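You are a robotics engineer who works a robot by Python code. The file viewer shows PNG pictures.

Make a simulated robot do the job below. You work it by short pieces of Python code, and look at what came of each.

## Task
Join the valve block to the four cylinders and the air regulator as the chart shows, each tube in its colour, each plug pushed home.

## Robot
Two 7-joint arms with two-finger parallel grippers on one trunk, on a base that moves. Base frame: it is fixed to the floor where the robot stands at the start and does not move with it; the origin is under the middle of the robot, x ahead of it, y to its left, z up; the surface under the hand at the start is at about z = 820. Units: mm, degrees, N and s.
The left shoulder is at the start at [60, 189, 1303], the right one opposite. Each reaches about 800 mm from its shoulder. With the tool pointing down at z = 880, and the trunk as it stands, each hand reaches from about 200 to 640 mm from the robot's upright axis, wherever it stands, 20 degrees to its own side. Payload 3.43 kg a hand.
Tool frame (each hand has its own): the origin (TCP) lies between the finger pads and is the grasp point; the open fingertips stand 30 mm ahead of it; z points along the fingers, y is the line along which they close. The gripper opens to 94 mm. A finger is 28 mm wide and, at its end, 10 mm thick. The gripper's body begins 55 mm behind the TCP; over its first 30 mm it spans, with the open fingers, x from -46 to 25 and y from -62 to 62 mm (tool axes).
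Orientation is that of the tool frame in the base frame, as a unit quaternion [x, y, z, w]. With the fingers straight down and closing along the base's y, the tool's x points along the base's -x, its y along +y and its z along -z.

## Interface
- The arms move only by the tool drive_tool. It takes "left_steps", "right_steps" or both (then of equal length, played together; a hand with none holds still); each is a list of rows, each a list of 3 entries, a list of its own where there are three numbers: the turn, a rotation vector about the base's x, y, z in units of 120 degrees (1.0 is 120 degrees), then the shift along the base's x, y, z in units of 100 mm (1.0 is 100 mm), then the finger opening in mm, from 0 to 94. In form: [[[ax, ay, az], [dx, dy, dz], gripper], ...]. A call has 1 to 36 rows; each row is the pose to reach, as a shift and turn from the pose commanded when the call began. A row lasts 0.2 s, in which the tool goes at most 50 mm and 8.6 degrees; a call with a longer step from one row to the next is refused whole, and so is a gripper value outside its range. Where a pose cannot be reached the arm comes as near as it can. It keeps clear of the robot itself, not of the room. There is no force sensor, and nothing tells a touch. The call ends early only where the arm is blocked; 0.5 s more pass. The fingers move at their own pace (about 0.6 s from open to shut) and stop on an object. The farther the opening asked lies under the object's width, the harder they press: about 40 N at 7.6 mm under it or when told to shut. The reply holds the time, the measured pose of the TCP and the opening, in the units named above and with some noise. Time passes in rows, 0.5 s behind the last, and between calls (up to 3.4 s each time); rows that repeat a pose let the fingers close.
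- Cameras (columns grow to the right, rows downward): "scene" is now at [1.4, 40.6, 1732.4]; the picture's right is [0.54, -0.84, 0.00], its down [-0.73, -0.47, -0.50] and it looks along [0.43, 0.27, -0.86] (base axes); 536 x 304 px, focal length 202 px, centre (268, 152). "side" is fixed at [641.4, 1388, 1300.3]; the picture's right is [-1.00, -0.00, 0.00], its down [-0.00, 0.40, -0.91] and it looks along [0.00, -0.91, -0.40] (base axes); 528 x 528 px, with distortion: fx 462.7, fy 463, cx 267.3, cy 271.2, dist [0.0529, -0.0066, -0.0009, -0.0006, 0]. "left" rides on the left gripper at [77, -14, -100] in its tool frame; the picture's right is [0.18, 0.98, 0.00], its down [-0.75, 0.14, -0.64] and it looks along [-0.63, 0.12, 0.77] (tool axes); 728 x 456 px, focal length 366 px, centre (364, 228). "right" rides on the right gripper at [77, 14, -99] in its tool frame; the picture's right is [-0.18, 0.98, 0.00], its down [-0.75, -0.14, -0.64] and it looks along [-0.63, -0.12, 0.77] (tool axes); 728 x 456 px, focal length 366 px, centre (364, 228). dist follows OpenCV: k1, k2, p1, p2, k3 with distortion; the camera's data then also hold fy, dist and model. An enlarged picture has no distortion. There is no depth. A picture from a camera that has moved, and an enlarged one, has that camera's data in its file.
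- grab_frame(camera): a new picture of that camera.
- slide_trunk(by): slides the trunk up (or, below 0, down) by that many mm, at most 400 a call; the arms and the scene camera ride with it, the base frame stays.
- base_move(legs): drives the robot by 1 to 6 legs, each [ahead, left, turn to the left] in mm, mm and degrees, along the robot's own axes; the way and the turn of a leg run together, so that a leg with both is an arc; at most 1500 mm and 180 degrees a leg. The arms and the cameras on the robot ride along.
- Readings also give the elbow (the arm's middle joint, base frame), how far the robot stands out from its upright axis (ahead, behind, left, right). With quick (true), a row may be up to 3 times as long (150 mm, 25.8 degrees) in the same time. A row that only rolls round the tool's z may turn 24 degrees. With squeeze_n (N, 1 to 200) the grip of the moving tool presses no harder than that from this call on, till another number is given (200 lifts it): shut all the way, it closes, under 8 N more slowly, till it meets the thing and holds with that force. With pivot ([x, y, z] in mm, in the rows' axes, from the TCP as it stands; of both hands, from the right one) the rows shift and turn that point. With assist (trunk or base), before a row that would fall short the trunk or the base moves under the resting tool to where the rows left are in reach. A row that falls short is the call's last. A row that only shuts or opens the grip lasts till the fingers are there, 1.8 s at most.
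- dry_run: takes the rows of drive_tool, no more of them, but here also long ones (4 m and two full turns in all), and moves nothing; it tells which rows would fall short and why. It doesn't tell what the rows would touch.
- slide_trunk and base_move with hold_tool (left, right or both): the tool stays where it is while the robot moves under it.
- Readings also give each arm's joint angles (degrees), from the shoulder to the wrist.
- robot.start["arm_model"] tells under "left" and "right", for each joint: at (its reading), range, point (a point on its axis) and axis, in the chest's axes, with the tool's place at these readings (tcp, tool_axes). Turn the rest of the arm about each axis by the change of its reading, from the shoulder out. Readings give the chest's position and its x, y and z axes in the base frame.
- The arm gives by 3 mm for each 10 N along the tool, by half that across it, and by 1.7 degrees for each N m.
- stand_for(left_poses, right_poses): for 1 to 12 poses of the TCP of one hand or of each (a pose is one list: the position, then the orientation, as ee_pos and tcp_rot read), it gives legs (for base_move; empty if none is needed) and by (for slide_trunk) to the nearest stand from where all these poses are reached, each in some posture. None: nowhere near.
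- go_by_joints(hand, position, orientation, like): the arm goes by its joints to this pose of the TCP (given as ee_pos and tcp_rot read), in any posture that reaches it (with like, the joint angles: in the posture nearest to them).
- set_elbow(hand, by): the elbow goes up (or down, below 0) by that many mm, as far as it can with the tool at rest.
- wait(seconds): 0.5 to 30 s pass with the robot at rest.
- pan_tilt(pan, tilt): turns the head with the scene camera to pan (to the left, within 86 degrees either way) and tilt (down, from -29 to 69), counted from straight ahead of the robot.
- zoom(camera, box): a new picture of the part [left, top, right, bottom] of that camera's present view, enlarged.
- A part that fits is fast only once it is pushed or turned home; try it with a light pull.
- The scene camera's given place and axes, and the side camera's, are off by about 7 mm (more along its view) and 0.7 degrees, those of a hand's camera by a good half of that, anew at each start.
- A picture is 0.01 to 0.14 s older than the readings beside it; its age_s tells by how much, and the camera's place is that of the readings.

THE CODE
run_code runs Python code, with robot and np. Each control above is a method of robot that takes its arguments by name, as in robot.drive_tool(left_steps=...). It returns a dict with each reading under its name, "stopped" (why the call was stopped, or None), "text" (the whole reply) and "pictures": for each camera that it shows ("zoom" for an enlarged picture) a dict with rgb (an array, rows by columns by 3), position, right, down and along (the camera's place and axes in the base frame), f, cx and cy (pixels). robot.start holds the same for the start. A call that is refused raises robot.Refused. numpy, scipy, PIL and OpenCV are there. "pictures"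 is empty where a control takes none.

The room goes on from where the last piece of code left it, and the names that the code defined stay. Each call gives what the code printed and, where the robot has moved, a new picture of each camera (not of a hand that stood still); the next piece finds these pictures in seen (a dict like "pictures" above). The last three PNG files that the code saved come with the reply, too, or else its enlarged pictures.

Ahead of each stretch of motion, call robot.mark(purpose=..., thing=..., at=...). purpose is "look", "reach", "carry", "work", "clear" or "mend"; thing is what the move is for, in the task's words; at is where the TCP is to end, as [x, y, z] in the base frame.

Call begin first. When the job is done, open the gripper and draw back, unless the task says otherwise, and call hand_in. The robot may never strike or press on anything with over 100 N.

Request:
begin()

```text
The code runs in /workdir/runs/start0.
time_s: 0.0
left_ee_pos: [245.0, 497.3, 1097.9]
left_tcp_rot: [0.001, 1.0, 0.0, -0.001]
left_gripper_width: 94.3
left_joint angles: [59.0, 22.7, 25.6, 104.6, 0.0, 27.1, -59.0]
left_elbow: [164.2, 365.7, 1529.3]
right_ee_pos: [342.3, -68.1, 1175.6]
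right_tcp_rot: [0.0, 1.0, 0.0, 0.0]
right_gripper_width: 94.3
right_joint angles: [-22.6, 9.7, 16.0, 120.8, 0.0, 33.5, 22.6]
right_elbow: [176.9, -140.0, 1587.3]
trunk travel left (down, up): [-875.0, 115.0]
robot x, y, heading: [1.2, 3.4, -0.0]
stands out: [396.0, 230.0, 558.0, 273.0]
chest position: [1.4, 0.9, 1302.6]
chest axes: [[1.0, 0.0, -0.0008], [0.0, 1.0, -0.0013], [0.0008, 0.0013, 1.0]]
head pan, tilt: [32.6, 59.6]
at 0 s; pictures: scene, right, left, side
```

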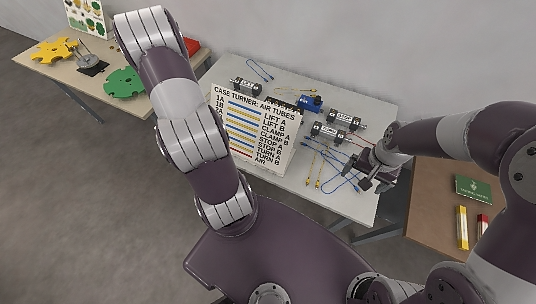

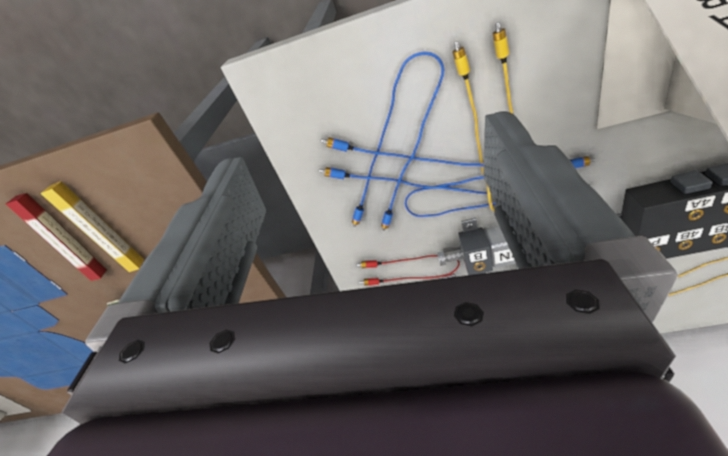

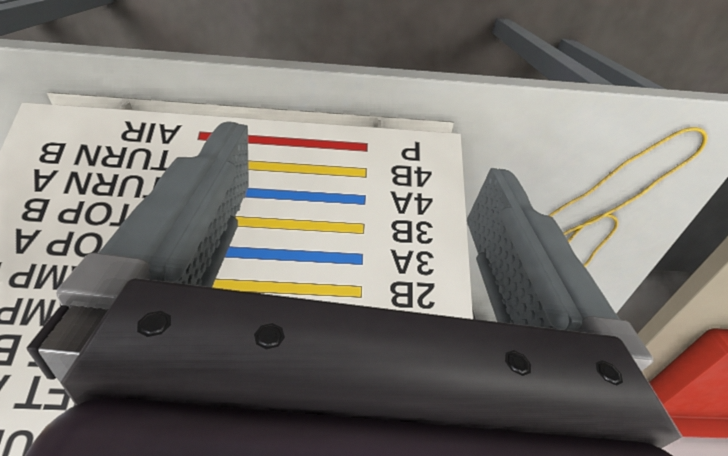

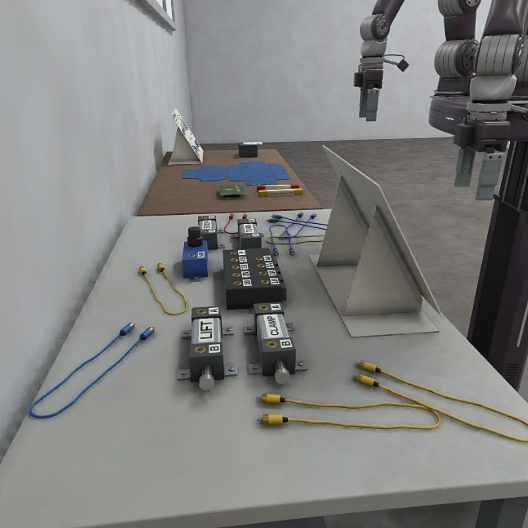

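```python
import json
print(robot.start.keys())
print(robot.start['text'])
print(robot.start['arm_model'])
for c in ['scene','side']:
    p=robot.start['pictures'][c]; print({k:v for k,v in p.items() if k!='rgb'})
r=robot.zoom(camera='scene',box=[200,70,310,190])
print({k:v for k,v in r['pictures']['zoom'].items() if k!='rgb'}, r['pictures']['zoom']['rgb'].shape)
r=robot.zoom(camera='scene',box=[280,80,410,210])
r=robot.zoom(camera='scene',box=[200,45,330,125])
```

```text
dict_keys(['stopped', 'text', 'time_s', 'left_ee_pos', 'left_tcp_rot', 'left_gripper_width', 'left_joint angles', 'left_elbow', 'right_ee_pos', 'right_tcp_rot', 'right_gripper_width', 'right_joint angles', 'right_elbow', 'trunk travel left (down, up)', 'robot x, y, heading', 'stands out', 'chest position', 'chest axes', 'head pan, tilt', 'pictures', 'arm_model'])
time_s: 0.0
left_ee_pos: [245.0, 497.3, 1097.9]
left_tcp_rot: [0.001, 1.0, 0.0, -0.001]
left_gripper_width: 94.3
left_joint angles: [59.0, 22.7, 25.6, 104.6, 0.0, 27.1, -59.0]
left_elbow: [164.2, 365.7, 1529.3]
right_ee_pos: [342.3, -68.1, 1175.6]
right_tcp_rot: [0.0, 1.0, 0.0, 0.0]
right_gripper_width: 94.3
right_joint angles: [-22.6, 9.7, 16.0, 120.8, 0.0, 33.5, 22.6]
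right_elbow: [176.9, -140.0, 1587.3]
trunk travel left (down, up): [-875.0, 115.0]
robot x, y, heading: [1.2, 3.4, -0.0]
stands out: [396.0, 230.0, 558.0, 273.0]
chest position: [1.4, 0.9, 1302.6]
chest axes: [[1.0, 0.0, -0.0008], [0.0, 1.0, -0.0013], [0.0008, 0.0013, 1.0]]
head pan, tilt: [32.6, 59.6]
{'left': {'at': [59.0, 22.73, 25.6, 104.58, -0.02, 27.07, -58.98], 'range': [[-129.0, 129.0], [-18.0, 155.0], [-26.0, 95.0], [2.0, 147.0], [-164.0, 164.0], [-115.0, 55.0], [-172.0, 172.0]], 'point': [[59.0, 187.3, -99.3], [58.9, 187.2, 0.7], [90.4, 239.6, 147.2], [163.3, 360.9, 227.1], [199.5, 421.2, 165.9], [242.8, 493.2, 2.3], [242.9, 493.4, -67.7]], 'axis': [[-0.0008, -0.0013, 1.0], [-0.8572, 0.515, -0.0001], [-0.8572, 0.515, -0.0001], [-0.8572, 0.515, -0.0001], [-0.2353, -0.3914, 0.8896], [-0.857, 0.5153, 0.0001], [-0.0009, -0.0017, 1.0]], 'slides': [False, False, False, False, False, False, False], 'tcp': [243.0, 493.6, -202.7], 'tool_axes': [[-1.0, 0.0, -0.0009], [0.0, 1.0, 0.0017], [0.0009, 0.0017, -1.0]]}, 'right': {'at': [-22.63, 9.75, 15.98, 120.76, 0.02, 33.5, 22.6], 'range': [[-129.0, 129.0], [-18.0, 155.0], [-26.0, 95.0], [2.0, 147.0], [-164.0, 164.0], [-115.0, 55.0], [-172.0, 172.0]], 'point': [[59.0, -190.3, -99.8], [58.9, -190.5, 0.2], [83.6, -180.3, 156.7], [175.9, -141.9, 284.8], [246.8, -112.4, 231.9], [340.6, -73.1, 78.7], [340.7, -73.0, 8.7]], 'axis': [[0.0008, 0.0013, -1.0], [-0.3848, 0.923, 0.0008], [-0.3848, 0.923, 0.0008], [-0.3848, 0.923, 0.0008], [0.5103, 0.2135, -0.8331], [-0.3845, 0.9231, 0.0011], [0.0009, 0.0015, -1.0]], 'slides': [False, False, False, False, False, False, False], 'tcp': [340.8, -72.8, -126.3], 'tool_axes': [[-1.0, -0.0002, -0.0009], [-0.0002, 1.0, 0.0015], [0.0009, 0.0015, -1.0]]}}
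{'position': array([1.4000e+00, 4.0600e+01, 1.7324e+03]), 'right': array([ 5.384e-01, -8.427e-01,  6.000e-04]), 'down': array([-0.7274, -0.4651, -0.5045]), 'along': array([ 0.4254,  0.2712, -0.8634]), 'f': 202.0, 'cx': 268.0, 'cy': 152.0, 'age_s': 0.082}
{'position': array([ 641.4, 1388. , 1300.3]), 'right': array([-1.    , -0.0019,  0.    ]), 'down': array([-8.000e-04,  4.047e-01, -9.144e-01]), 'along': array([ 0.0018, -0.9144, -0.4047]), 'f': 462.7, 'cx': 267.3, 'cy': 271.2, 'fy': 463.0, 'dist': array([ 0.0529, -0.0066, -0.0009, -0.0006,  0.    ]), 'model': 'radial', 'age_s': 0.099}
{'position': array([1.4000e+00, 4.0600e+01, 1.7324e+03]), 'right': array([ 5.384e-01, -8.427e-01,  6.000e-04]), 'down': array([-0.7274, -0.4651, -0.5045]), 'along': array([ 0.4254,  0.2712, -0.8634]), 'f': 511.8, 'cx': 300.9, 'cy': 207.7, 'age_s': 0.082} (304, 536, 3)
at 0 s; pictures: 002_zoom.png, 003_zoom.png, 004_zoom.png
```

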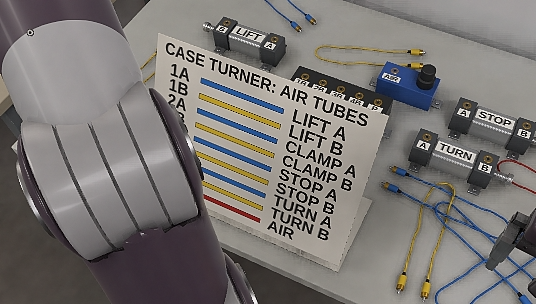

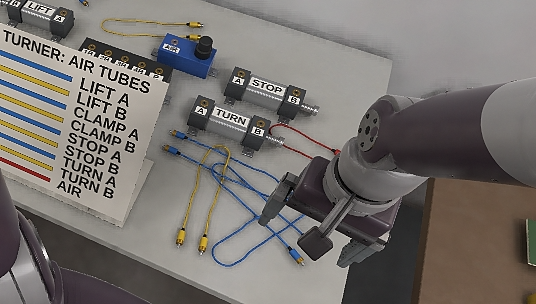

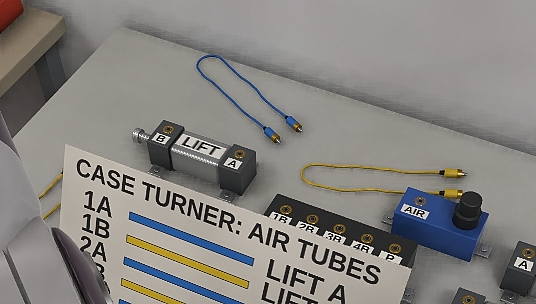

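```python
r=robot.zoom(camera='side',box=[160,195,340,375])
r=robot.zoom(camera='side',box=[165,280,315,430])
r=robot.zoom(camera='side',box=[240,185,340,285])
```

```text
at 0 s; pictures: 005_zoom.png, 006_zoom.png, 007_zoom.png
```

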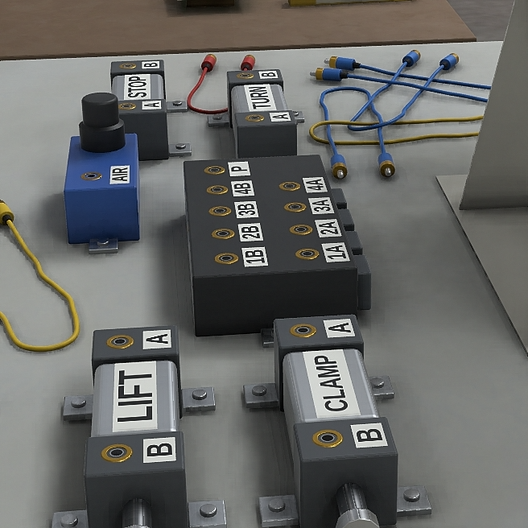

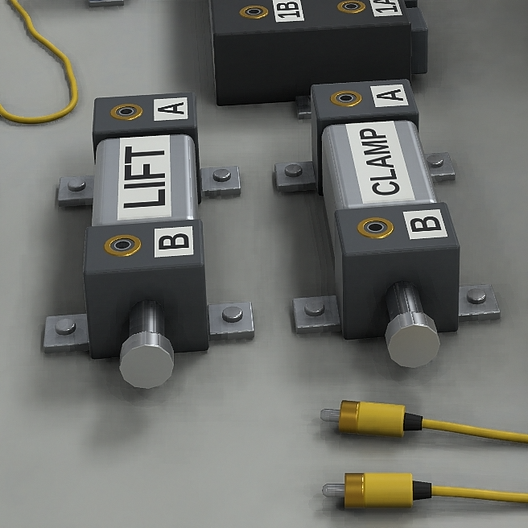

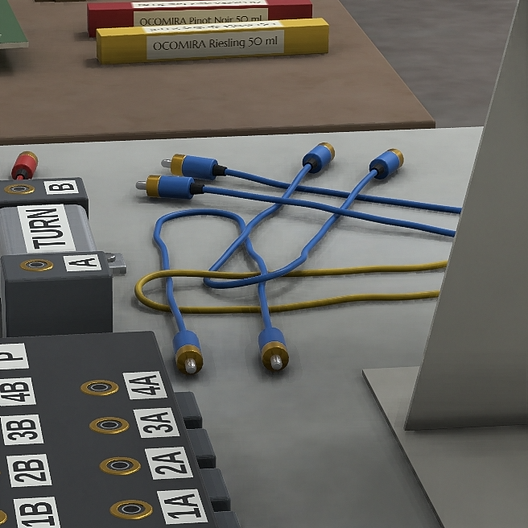

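```python
r=robot.zoom(camera='side',box=[240,330,400,490])
r=robot.zoom(camera='right',box=[300,10,620,300])
r=robot.zoom(camera='right',box=[560,140,728,320])
```

```text
at 0 s; pictures: 008_zoom.png, 009_zoom.png, 010_zoom.png
```

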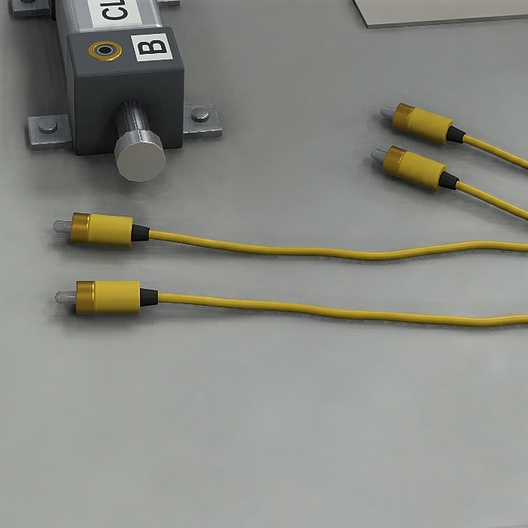

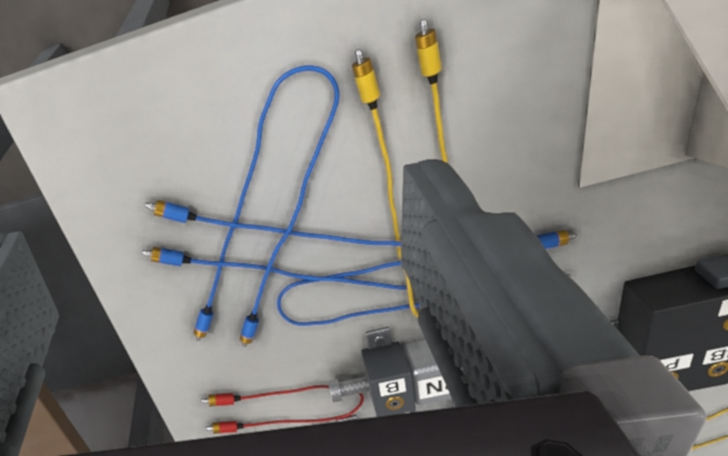

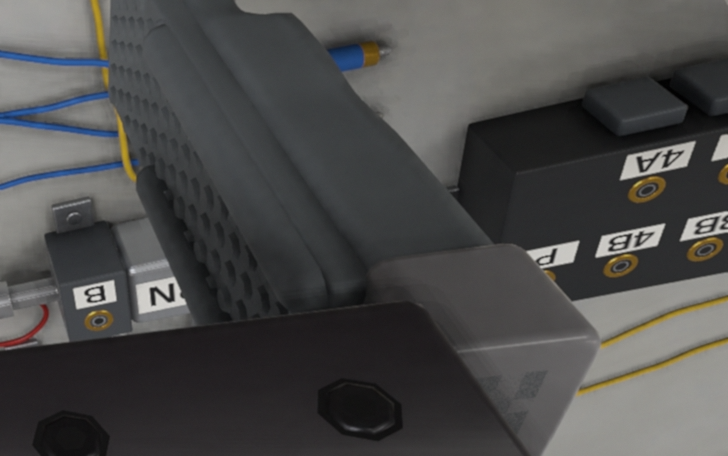

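```python
import cv2
from PIL import Image, ImageDraw
from scipy.spatial.transform import Rotation as Rot
np.set_printoptions(precision=1,suppress=True,linewidth=160)
def camR(p): return np.array([p['right'],p['down'],p['along']],float)
def proj(p,X):
    X=np.asarray(X,float); sh=X.shape[:-1]; X=X.reshape(-1,3)
    c=(X-np.array(p['position']))@camR(p).T
    x=c[:,0]/c[:,2]; y=c[:,1]/c[:,2]
    if p.get('dist') is not None:
        k1,k2,p1,p2,k3=p['dist']; r2=x*x+y*y
        d=1+k1*r2+k2*r2**2+k3*r2**3
        x,y=x*d+2*p1*x*y+p2*(r2+2*x*x), y*d+p1*(r2+2*y*y)+2*p2*x*y
    return np.stack([p['f']*x+p['cx'],p.get('fy',p['f'])*y+p['cy']],-1).reshape(sh+(2,))
def ray(p,uv):
    x=(uv[0]-p['cx'])/p['f']; y=(uv[1]-p['cy'])/p.get('fy',p['f'])
    if p.get('dist') is not None:
        x,y=cv2.undistortPoints(np.array([[[x,y]]],float),np.eye(3),np.array(p['dist'],float))[0,0]
    d=np.array([x,y,1.])@camR(p); return np.array(p['position'],float), d/np.linalg.norm(d)
def onz(p,uv,z):
    o,d=ray(p,uv); return o+d*(z-o[2])/d[2]
def tri(obs):
    A=np.zeros((3,3)); b=np.zeros(3); rs=[ray(p,uv) for p,uv in obs]
    for o,d in rs:
        M=np.eye(3)-np.outer(d,d); A+=M; b+=M@o
    X=np.linalg.solve(A,b)
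    return X,[round(float(np.linalg.norm(np.cross(X-o,d))),1) for o,d in rs]
def ortho(p,z,xr,yr,s=1.0):
    # image up = +x, image left = +y
    xs=np.arange(xr[1],xr[0],-1/s); ys=np.arange(yr[1],yr[0],-1/s)
    Y,X=np.meshgrid(ys,xs); P=np.stack([X,Y,np.full_like(X,z)],-1)
    uv=proj(p,P).astype(np.float32)
    front=((P-np.array(p['position']))@np.array(p['along']))>0
    im=cv2.remap(np.ascontiguousarray(p['rgb']),uv[...,0],uv[...,1],cv2.INTER_CUBIC)
    im[~front]=0
    return im
def grid(im,xr,yr,s,step=100):
    im=im.copy()
    for x in range(int(np.ceil(xr[0]/step))*step,int(xr[1])+1,step):
        v=int((xr[1]-x)*s); cv2.line(im,(0,v),(12,v),(255,0,255),1); cv2.putText(im,str(x),(14,v+4),0,0.4,(255,0,255),1)
        for y in range(int(np.ceil(yr[0]/step))*step,int(yr[1])+1,step):
            u=int((yr[1]-y)*s); cv2.drawMarker(im,(u,v),(255,0,255),0,6,1)
    for y in range(int(np.ceil(yr[0]/step))*step,int(yr[1])+1,step):
        u=int((yr[1]-y)*s); cv2.putText(im,str(y),(u-12,12),0,0.4,(255,0,255),1)
    return im
def save(im,n): Image.fromarray(im).save(n)
def Z(cam,box): return robot.zoom(camera=cam,box=[float(b) for b in box])['pictures']['zoom']
S0=robot.start['pictures']
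xr=(200,1050); yr=(-250,1000)
for c in ['scene','side']:
    save(grid(ortho(S0[c],825,xr,yr,1.0),xr,yr,1.0),f'o_{c}.png')
a=ortho(S0['right'],825,xr,yr,1.0); b=ortho(S0['left'],825,xr,yr,1.0); a[:,:650]=b[:,:650]
save(grid(a,xr,yr,1.0),'o_hand.png')
```

```text
at 0 s; pictures: o_scene.png, o_side.png, o_hand.png
```

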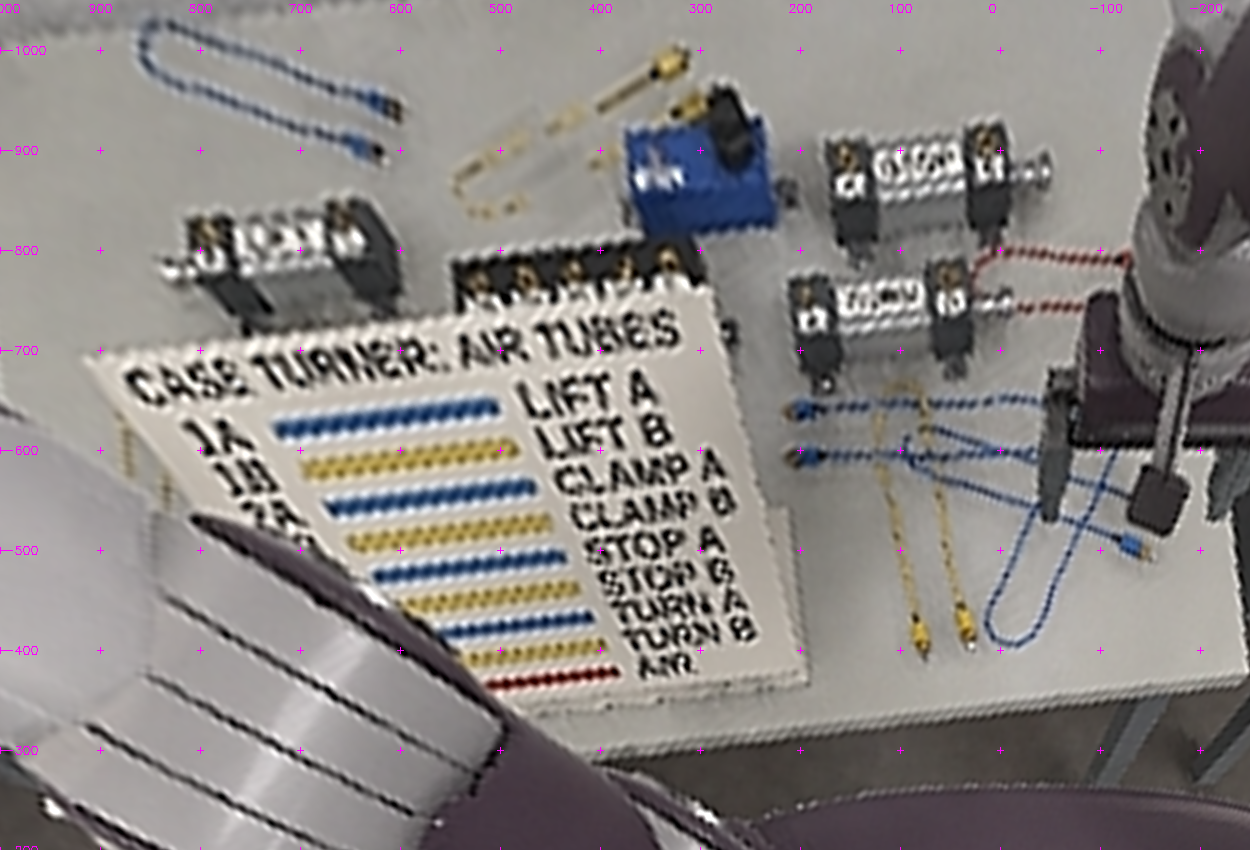

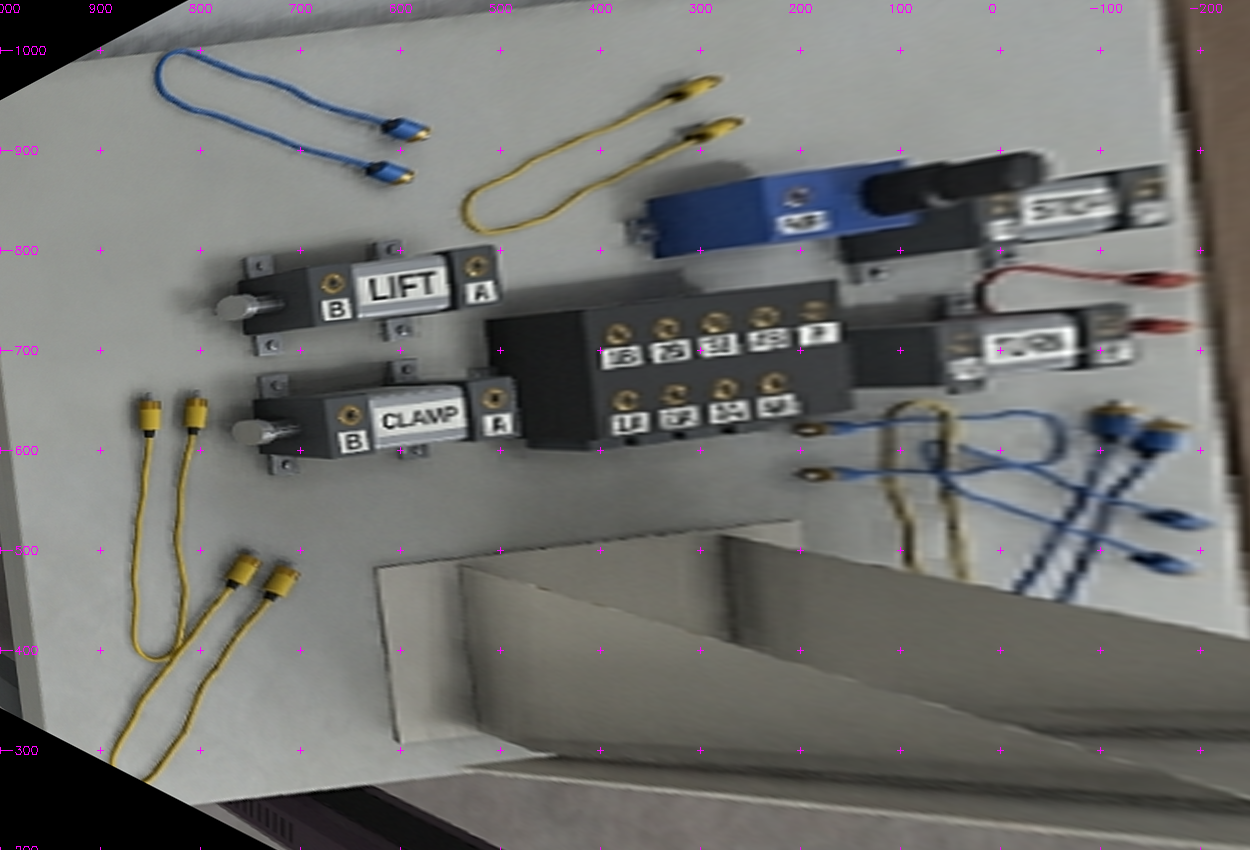

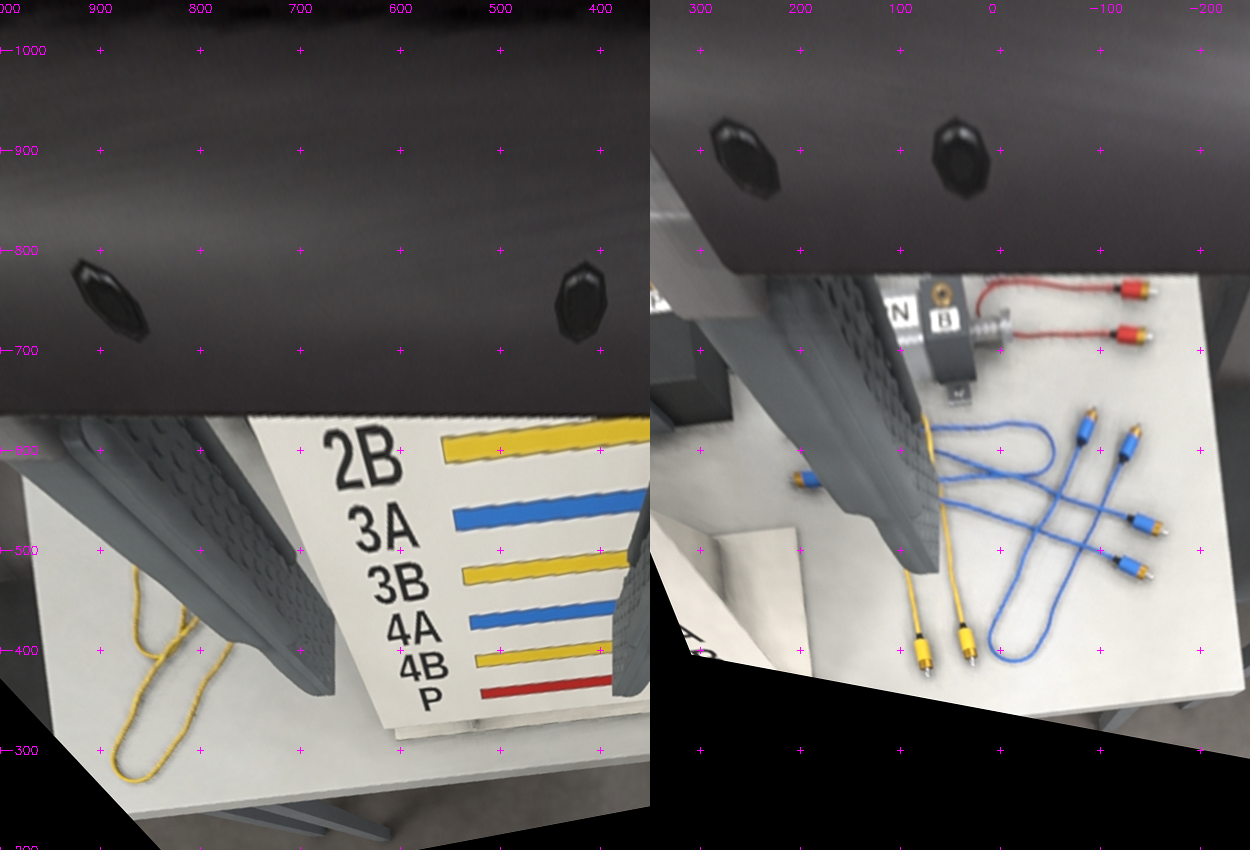

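```python
zs1=Z('side',[340,20,440,130])
zs2=Z('side',[300,0,528,420])
zs3=Z('scene',[270,170,450,290])
```

```text
at 0 s; pictures: 011_zoom.png, 012_zoom.png, 013_zoom.png
```

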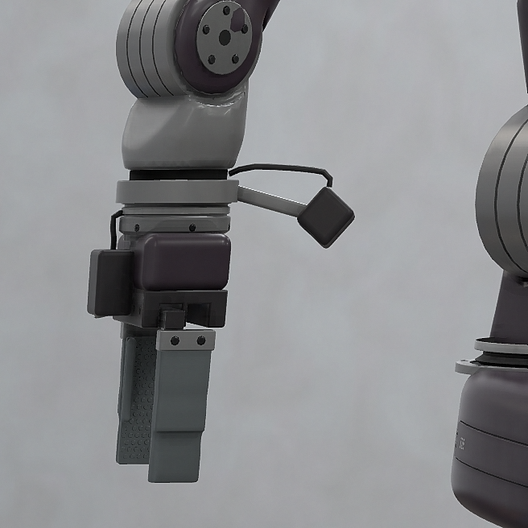

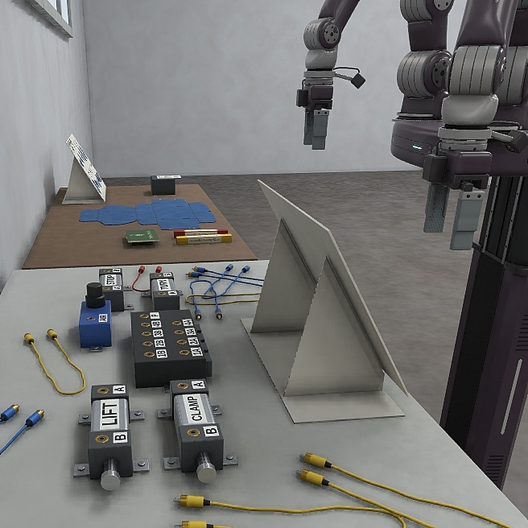

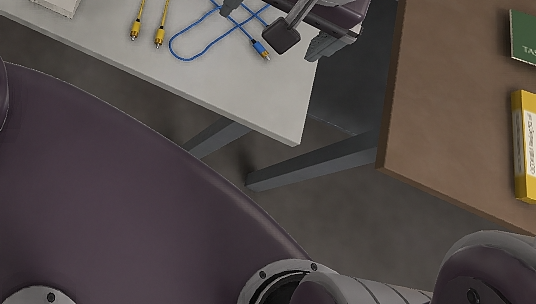

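```python
import time
SIZE={'scene':(536,304),'side':(528,528),'left':(728,456),'right':(728,456)}
def hires(cam,box,k=4):
    W,H=SIZE[cam]; tw,th=W/k,H/k
    nx=int(np.ceil((box[2]-box[0])/(tw*0.92))); ny=int(np.ceil((box[3]-box[1])/(th*0.92)))
    base=robot.grab_frame(camera=cam)['pictures'][cam]
    f=base['f']*k; cx=(base['cx']-box[0])*k; cy=(base['cy']-box[1])*k
    w,h=int((box[2]-box[0])*k),int((box[3]-box[1])*k)
    acc=np.zeros((h,w,3),np.float32); wt=np.zeros((h,w),np.float32)
    for i in range(nx):
        for j in range(ny):
            l=box[0]+(box[2]-box[0]-tw)*(i/(nx-1) if nx>1 else .5); t=box[1]+(box[3]-box[1]-th)*(j/(ny-1) if ny>1 else .5)
            l=min(max(l,0),W-tw); t=min(max(t,0),H-th)
            z=Z(cam,[l,t,l+tw,t+th])
            K1=np.array([[z['f'],0,z['cx']],[0,z.get('fy',z['f']),z['cy']],[0,0,1]]); K2=np.array([[f,0,cx],[0,f,cy],[0,0,1]])
            Hm=K2@np.linalg.inv(K1)
            m=np.minimum(np.minimum(np.arange(W)+1,W-np.arange(W))[None,:],np.minimum(np.arange(H)+1,H-np.arange(H))[:,None]).astype(np.float32)
            m=cv2.warpPerspective(m,Hm,(w,h)); im=cv2.warpPerspective(z['rgb'].astype(np.float32),Hm,(w,h),borderMode=cv2.BORDER_REPLICATE)
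            acc+=im*m[...,None]; wt+=m
    out=dict(rgb=np.clip(acc/np.maximum(wt,1e-6)[...,None],0,255).astype(np.uint8),position=base['position'],right=base['right'],down=base['down'],along=base['along'],f=f,cx=cx,cy=cy,cam=cam)
    return out
def ticks(im,off=(0,0),s=1,step=50):
    im=im.copy(); h,w=im.shape[:2]
    for u in range(int(np.ceil(off[0]/step))*step,int(off[0]+w/s),step):
        x=int(round((u-off[0])*s)); cv2.line(im,(x,0),(x,8),(255,0,255),1); cv2.putText(im,str(u),(x-12,20),0,0.38,(255,0,255),1)
    for v in range(int(np.ceil(off[1]/step))*step,int(off[1]+h/s),step):
        y=int(round((v-off[1])*s)); cv2.line(im,(0,y),(8,y),(255,0,255),1); cv2.putText(im,str(v),(10,y+4),0,0.38,(255,0,255),1)
    return im
t=time.time()
Hside=hires('side',[100,190,400,440],5)
Hscene=hires('scene',[205,48,410,230],6)
Hright=hires('right',[210,0,728,310],3)
print(time.time()-t)
save(Hside['rgb'],'Hside.png'); save(Hscene['rgb'],'Hscene.png'); save(Hright['rgb'],'Hright.png')
```

```text
34.29122185707092
at 0 s; pictures: Hside.png, Hscene.png, Hright.png
```

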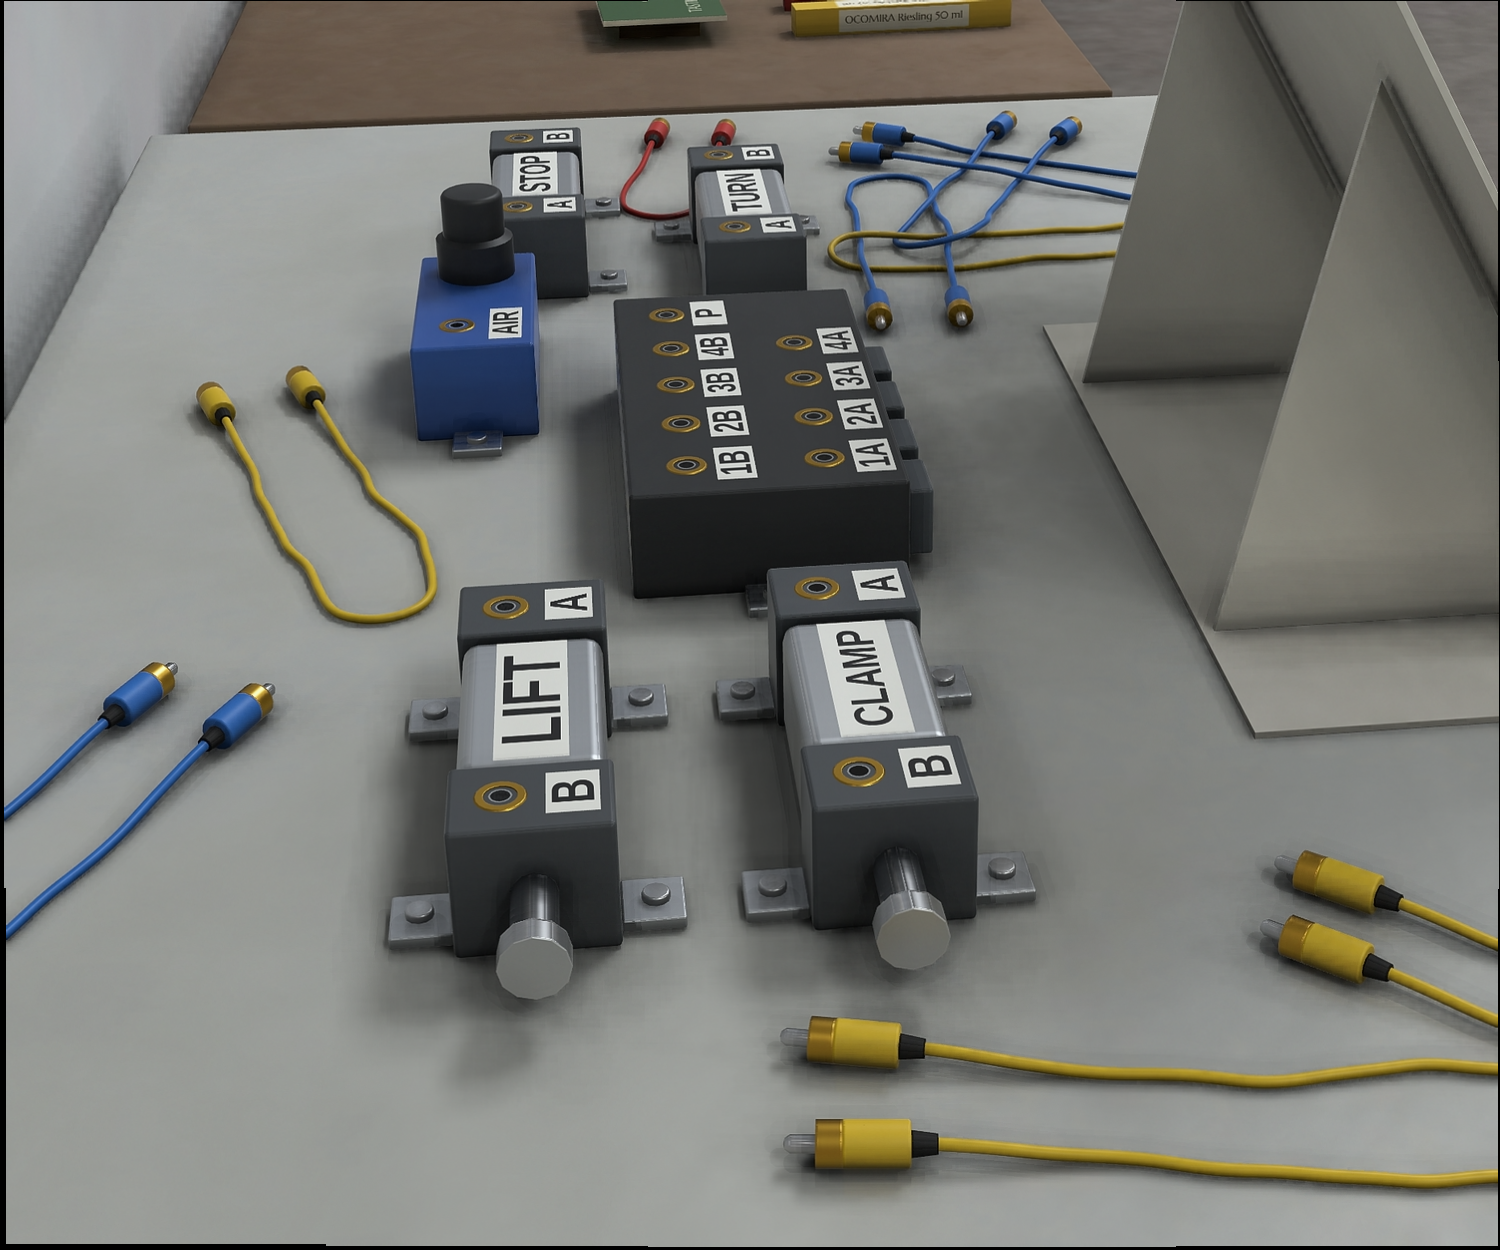

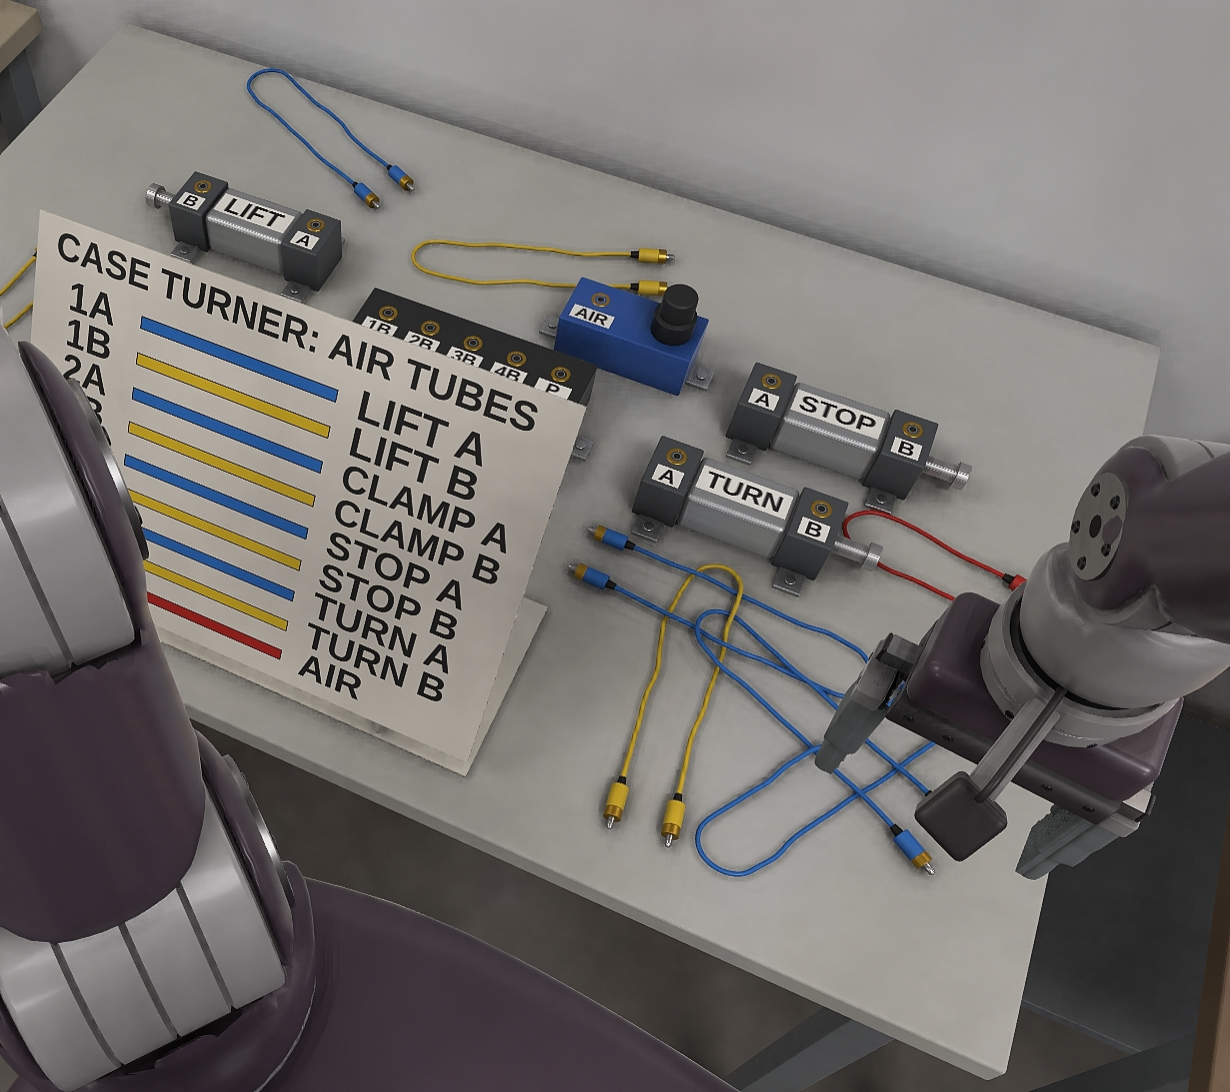

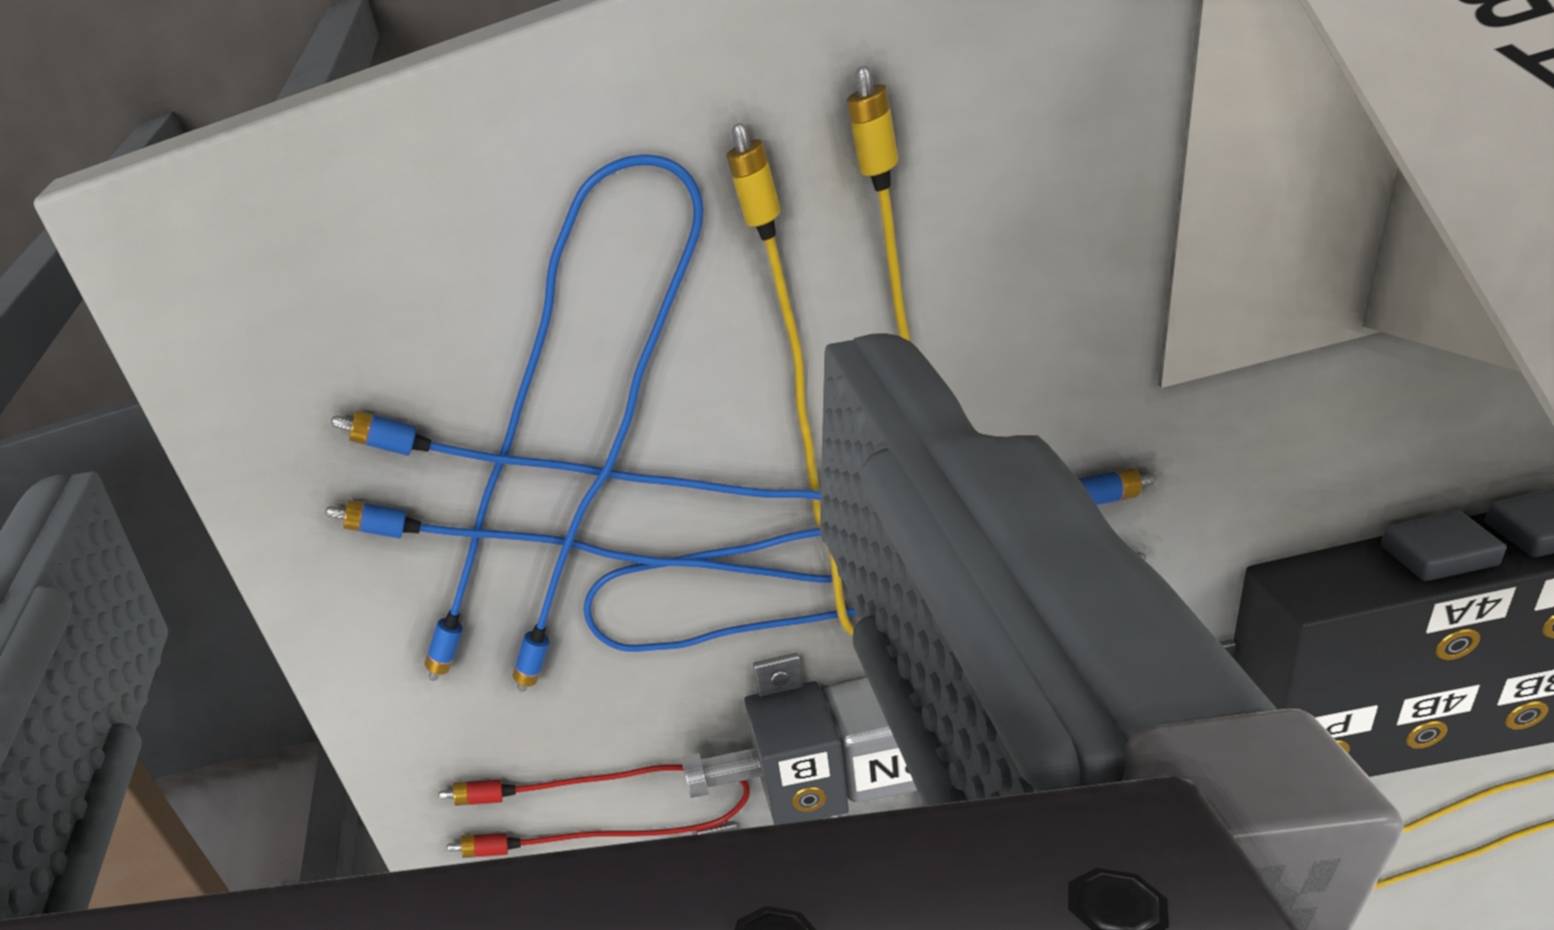

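```python
from scipy.optimize import least_squares
def brass(im):
    h=cv2.cvtColor(im,cv2.COLOR_RGB2HSV).astype(int)
    return ((h[...,0]>10)&(h[...,0]<32)&(h[...,1]>95)&(h[...,2]>50)).astype(np.uint8)
def ring(p,uv,r=30):
    u,v=int(uv[0]),int(uv[1]); l,t=max(u-r,0),max(v-r,0)
    c=p['rgb'][t:v+r,l:u+r]; k=4
    c=cv2.resize(c,None,fx=k,fy=k,interpolation=cv2.INTER_CUBIC)
    m=cv2.morphologyEx(brass(c),cv2.MORPH_CLOSE,np.ones((9,9),np.uint8))
    n,lab,st,ce=cv2.connectedComponentsWithStats(m)
    keep=[i for i in range(1,n) if st[i,4]>0.15*st[1:,4].max() and np.hypot(ce[i][0]/k+l-u,ce[i][1]/k+t-v)<0.7*r]
    pts=np.argwhere(np.isin(lab,keep))[:,::-1].astype(np.int32)
    hull=cv2.convexHull(pts); mm=np.zeros_like(m); cv2.fillPoly(mm,[hull],1)
    cs,_=cv2.findContours(mm,cv2.RETR_EXTERNAL,cv2.CHAIN_APPROX_NONE)
    (x,y),(a,b),ang=cv2.fitEllipse(max(cs,key=len))
    return np.array([(x+.5)/k-.5+l,(y+.5)/k-.5+t]),max(a,b)/k
sd={'STOPB':(518,138),'STOPA':(517,206),'TURNB':(718,155),'TURNA':(735,226),'AIR':(456,325),'P':(666,315),'4B':(670,348),'3B':(675,384),'2B':(680,423),'1B':(686,465),'4A':(793,342),'3A':(803,378),'2A':(813,416),'1A':(824,457),'LIFTA':(505,607),'LIFTB':(499,796),'CLAMPA':(817,588),'CLAMPB':(858,771)}
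sc={'LIFTB':(203,186),'LIFTA':(315,225),'1B':(388,313),'2B':(430,328),'3B':(472,343),'4B':(516,358),'P':(561,374),'AIR':(600,300),'STOPA':(771,381),'STOPB':(913,429),'TURNA':(676,456),'TURNB':(821,509)}
sr={'4A':(1457,644),'4B':(1426,735),'3B':(1526,715),'TURNB':(808,799)}
OBS=[] # (picture, point name, uv, sigma px)
for p,d,r in [(Hside,sd,30),(Hscene,sc,16),(Hright,sr,28)]:
    for n,uv in d.items():
        rr=r if not(p is Hside and uv[1]<500) else 24
        c,dia=ring(p,uv,rr); OBS.append((p,n,c,1.0)); print(p['cam'],n,c,round(dia,1),end=' | ')
    print()
# plug boot ends (tube leaves the boot) and other points
man=[(Hside,{'B1a':(106,720),'B1b':(205,743),'Y1a':(226,419),'Y1b':(318,402),'B2a':(872,290),'B2b':(954,287),'B3a':(1056,141),'B3b':(989,137),'B4a':(892,154),'B4b':(913,136),'Ra':(653,143),'cornerBR':(150,136),'standR':(1044,326)}),
     (Hscene,{'B1a':(388,167),'B1b':(354,183),'Y1a':(631,254),'Y1b':(631,287),'B2a':(634,547),'B2b':(615,586),'B3a':(893,826),'Ra':(1004,576),'Y4a':(624,776),'Y4b':(678,793),'cornerBR':(1160,350),'cornerFR':(1005,1072),'standR':(547,605)}),
     (Hright,{'B3a':(430,445),'B3b':(420,526),'B4a':(541,629),'B4b':(455,615),'Ra':(520,842),'Y4a':(883,189),'Y4b':(769,239),'cornerFR':(35,203),'standR':(1162,386)})]
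for p,d in man:
    for n,uv in d.items(): OBS.append((p,n,np.array(uv,float),2.0))
names=sorted(set(o[1] for o in OBS))
for n in names:
    ob=[(o[0],o[2]) for o in OBS if o[1]==n]
    if len(ob)>1: print(n,*tri(ob))
```

```text
side STOPB [518.5 138.2] 27.8 | side STOPA [516.6 206.7] 29.6 | side TURNB [717.6 155. ] 28.1 | side TURNA [734.4 226.7] 31.1 | side AIR [456.3 325.5] 34.3 | side P [666.4 315.3] 35.6 | side 4B [671.  348.8] 37.0 | side 3B [675.7 384.8] 38.2 | side 2B [680.7 423.6] 39.7 | side 1B [686.4 465.5] 41.6 | side 4A [794.2 342.7] 36.3 | side 3A [803.4 378.2] 37.8 | side 2A [813.5 416.5] 39.1 | side 1A [824.3 457.8] 41.0 | side LIFTA [505.4 607. ] 46.6 | side LIFTB [500.  796.4] 54.0 | side CLAMPA [816.8 588. ] 45.4 | side CLAMPB [858.6 771.5] 52.5 | 
scene LIFTB [202.3 186.3] 17.6 | scene LIFTA [315.1 224.9] 18.1 | scene 1B [387.8 312.7] 19.6 | scene 2B [429.9 327.6] 19.7 | scene 3B [472.5 342.8] 20.0 | scene 4B [516.  358.2] 20.1 | scene P [560.2 373.8] 20.3 | scene AIR [600.2 299.3] 17.1 | scene STOPA [770.9 381. ] 20.3 | scene STOPB [912.3 429.4] 21.3 | scene TURNA [676.3 456.3] 21.0 | scene TURNB [820.9 508.7] 22.0 | 
right 4A [1457.5  643.8] 48.7 | right 4B [1426.5  734. ] 44.4 | right 3B [1526.5  714.7] 46.4 | right TURNB [808.5 798.9] 34.4 | 
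1B [712.4 487.3 877.5] [5.8, 5.8]
2B [717.6 443.3 877.4] [5.8, 5.8]
3B [720.7 397.8 873. ] [2.4, 10.1, 8.3]
4A [661.7 344.  870. ] [3.1, 3.1]
4B [725.8 353.9 873. ] [2.3, 10.2, 8.4]
AIR [836.6 323.4 877.4] [6.5, 6.5]
B1a [928.8 624.1 835.6] [7.4, 7.4]
B1b [886.6 641.2 836.1] [7.6, 7.6]
B2a [627.2 173.5 836.6] [4.2, 4.2]
B2b [581.3 169.2 836.8] [4.3, 4.3]
B3a [ 497.2 -113.1  832.9] [1.5, 9.1, 7.6]
B3b [ 536.9 -126.6  827.7] [4.4, 4.4]
B4a [604.7 -78.1 831.2] [3.7, 3.7]
B4b [ 589.3 -119.6  830.4] [4.1, 4.1]
LIFTA [773.8 613.1 877.8] [6.3, 6.3]
LIFTB [758.3 743.  878.2] [6.1, 6.1]
P [733.1 311.4 877.4] [5.9, 5.9]
Ra [ 770.4 -113.3  830.4] [2.1, 10.9, 9.2]
STOPA [829.5 143.3 877.4] [6.2, 6.2]
STOPB [844.9  13.5 877.4] [6.1, 6.1]
TURNA [704.3 179.1 877.2] [5.4, 5.4]
TURNB [717.4  48.4 873. ] [1.5, 9.8, 8.9]
Y1a [951.9 339.9 834.9] [7.6, 7.6]
Y1b [910.3 318.9 834.5] [7.2, 7.2]
Y4a [414.5  77.1 854.6] [7.1, 7.1]
Y4b [423.   35.4 858.2] [6.7, 6.7]
cornerBR [1126.5 -160.7  825.2] [6.4, 6.4]
cornerFR [ 355.9 -230.8  868.7] [6.0, 6.0]
standR [531.5 208.9 827.2] [1.8, 9.9, 8.3]
at 0 s; pictures: none, as the robot has not moved
```

```python
CAMS=['scene','side','left','right']
DEL={c:np.zeros(6) for c in CAMS}   # rotvec (rad), shift (mm) in the camera's own axes
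def cor(p,d=None):
    d=DEL[p['cam']] if d is None else d
    R=camR(p); U,_,Vt=np.linalg.svd(R); R=U@Vt
    R2=Rot.from_rotvec(d[:3]).as_matrix().T@R
    q=dict(p); q['position']=np.array(p['position'])+d[3:]@R; q['right'],q['down'],q['along']=R2
    return q
SOCK=list(sd.keys())
PTS={}
def BA(verbose=True):
    global PTS
    names=sorted(set(o[1] for o in OBS))
    X0=[]
    for n in names:
        ob=[(cor(o[0]),o[2]) for o in OBS if o[1]==n]
        X0.append(PTS[n] if n in PTS else (tri(ob)[0] if len(ob)>1 else onz(ob[0][0],ob[0][1],875 if n in SOCK else 830)))
    X0=np.array(X0); idx={n:i for i,n in enumerate(names)}
    pics=[];
    for o in OBS:
        if not any(o[0] is p for p in pics): pics.append(o[0])
    grp=[(p,[idx[o[1]] for o in OBS if o[0] is p],np.array([o[2] for o in OBS if o[0] is p]),np.array([o[3] for o in OBS if o[0] is p])) for p in pics]
    si=[idx[n] for n in SOCK]; bi=[idx[n] for n in names if n[0] in 'BYR' and n[-1] in 'ab']
    def res(v):
        D=v[:24].reshape(4,6); X=v[26:].reshape(-1,3); r=[]
        for p,ii,uv,sg in grp:
            r.append(((proj(cor(p,D[CAMS.index(p['cam'])]),X[ii])-uv)/sg[:,None]).ravel())
        for i,c in enumerate(CAMS):
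            k=1 if i<2 else .55
            r.append(D[i,:3]/np.radians(.5*k)); r.append(D[i,3:]/(np.array([5,5,8])*k))
        r.append((X[si,2]-v[24])/0.3); r.append((X[bi,2]-v[25])/1.0)
        return np.concatenate(r)
    v0=np.concatenate([np.array([DEL[c] for c in CAMS]).ravel(),[875,830],X0.ravel()])
    s=least_squares(res,v0,x_scale='jac',loss='soft_l1',f_scale=2)
    v=s.x
    for i,c in enumerate(CAMS): DEL[c]=v[6*i:6*i+6]
    PTS={n:v[26:].reshape(-1,3)[i] for n,i in idx.items()}
    if verbose:
        print('cost',s.cost,'n',len(s.fun),'zs',v[24],'zb',v[25])
        for c in CAMS: print(c,np.degrees(DEL[c][:3]).round(2).tolist(),DEL[c][3:])
    return s
s=BA()
for n,x in PTS.items(): print(n,x)
for c in CAMS: S0[c]['cam']=c
cs=cor(Hside); cc=cor(Hscene)
print('chart TL',tri([(cc,(41,211)),(cor(S0['side']),(382,190))]))
print('chart TR',tri([(cc,(585,407)),(cor(S0['side']),(323,146))]))
print('knob',tri([(cc,(681,295)),(cs,(471,193))]))
for uv in [(1254,737),(1044,326)]: print('stand',onz(cs,uv,823))
print('stand FR',onz(cc,(466,776),822))
for uv in [(128,25),(1160,350),(1005,1072),(190,715)]: print('table',onz(cc,uv,820))
```

```text
cost 9.141757068967475 n 193 zs 869.0849466916322 zb 826.995240281667
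scene [-0.35, -0.11, 0.15] [-2.9  5.4  6.7]
side [-0.11, 0.02, 0.34] [0.1 1.7 0.1]
left [-0.0, 0.0, -0.0] [-0. -0.  0.]
right [-0.13, 0.01, -0.04] [-0.2  2.4 -1.5]
1A [648.  478.4 869.1]
1B [707.6 485.3 869.1]
2A [653.1 434.5 869.1]
2B [712.7 441.4 869.1]
3A [658.2 390.7 869.1]
3B [717.8 397.6 869.1]
4A [663.2 346.7 869.1]
4B [722.8 353.7 869.1]
AIR [831.5 322.1 869.1]
B1a [924.8 622.3 826.9]
B1b [882.5 639.2 827. ]
B2a [622.3 171.8 827.6]
B2b [576.1 167.6 827.6]
B3a [ 495.  -113.2  826.8]
B3b [ 537.5 -126.5  826. ]
B4a [606.5 -78.1 827.7]
B4b [ 590.7 -119.8  827.3]
CLAMPA [650.5 596.7 869.1]
CLAMPB [635.5 726.1 869.1]
LIFTA [769.5 610.7 869.1]
LIFTB [754.5 740.2 869.1]
P [727.9 309.9 869.1]
Ra [ 766.8 -113.   826.8]
STOPA [824.1 142.3 869.1]
STOPB [839.2  12.8 869.1]
TURNA [698.9 178.1 869.1]
TURNB [714.2  48.5 869. ]
Y1a [946.7 338.9 826.7]
Y1b [905.1 318.1 826.6]
Y4a [419.9  81.9 827.1]
Y4b [431.   38.5 826.9]
cornerBR [1120.2 -160.7  817.3]
cornerFR [ 366.8 -248.5  817. ]
standR [529.  209.5 821.7]
chart TL (array([ 454.5,  628.6, 1108.5]), [3.5, 3.5])
chart TR (array([ 503.2,  206.8, 1112.7]), [0.6, 0.6])
knob (array([832.1, 247.6, 913.4]), [0.5, 0.5])
stand [483.6 632.5 823. ]
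stand [529.1 213.  823. ]
stand FR [355.2 188.4 822. ]
table [ 977.6 1025.6  820. ]
table [1114.4 -160.1  820. ]
table [ 366.1 -248.   820. ]
table [280.5 408.4 820. ]
at 0 s; pictures: none, as the robot has not moved
```

```python
Hh=hires('side',[345,10,528,210],6)
save(ticks(Hh['rgb'],step=100),'Hh.png')
Hf=hires('right',[60,90,728,400],2)
save(ticks(Hf['rgb'],step=100),'Hf.png')
```

```text
at 0 s; pictures: Hh.png, Hf.png
```

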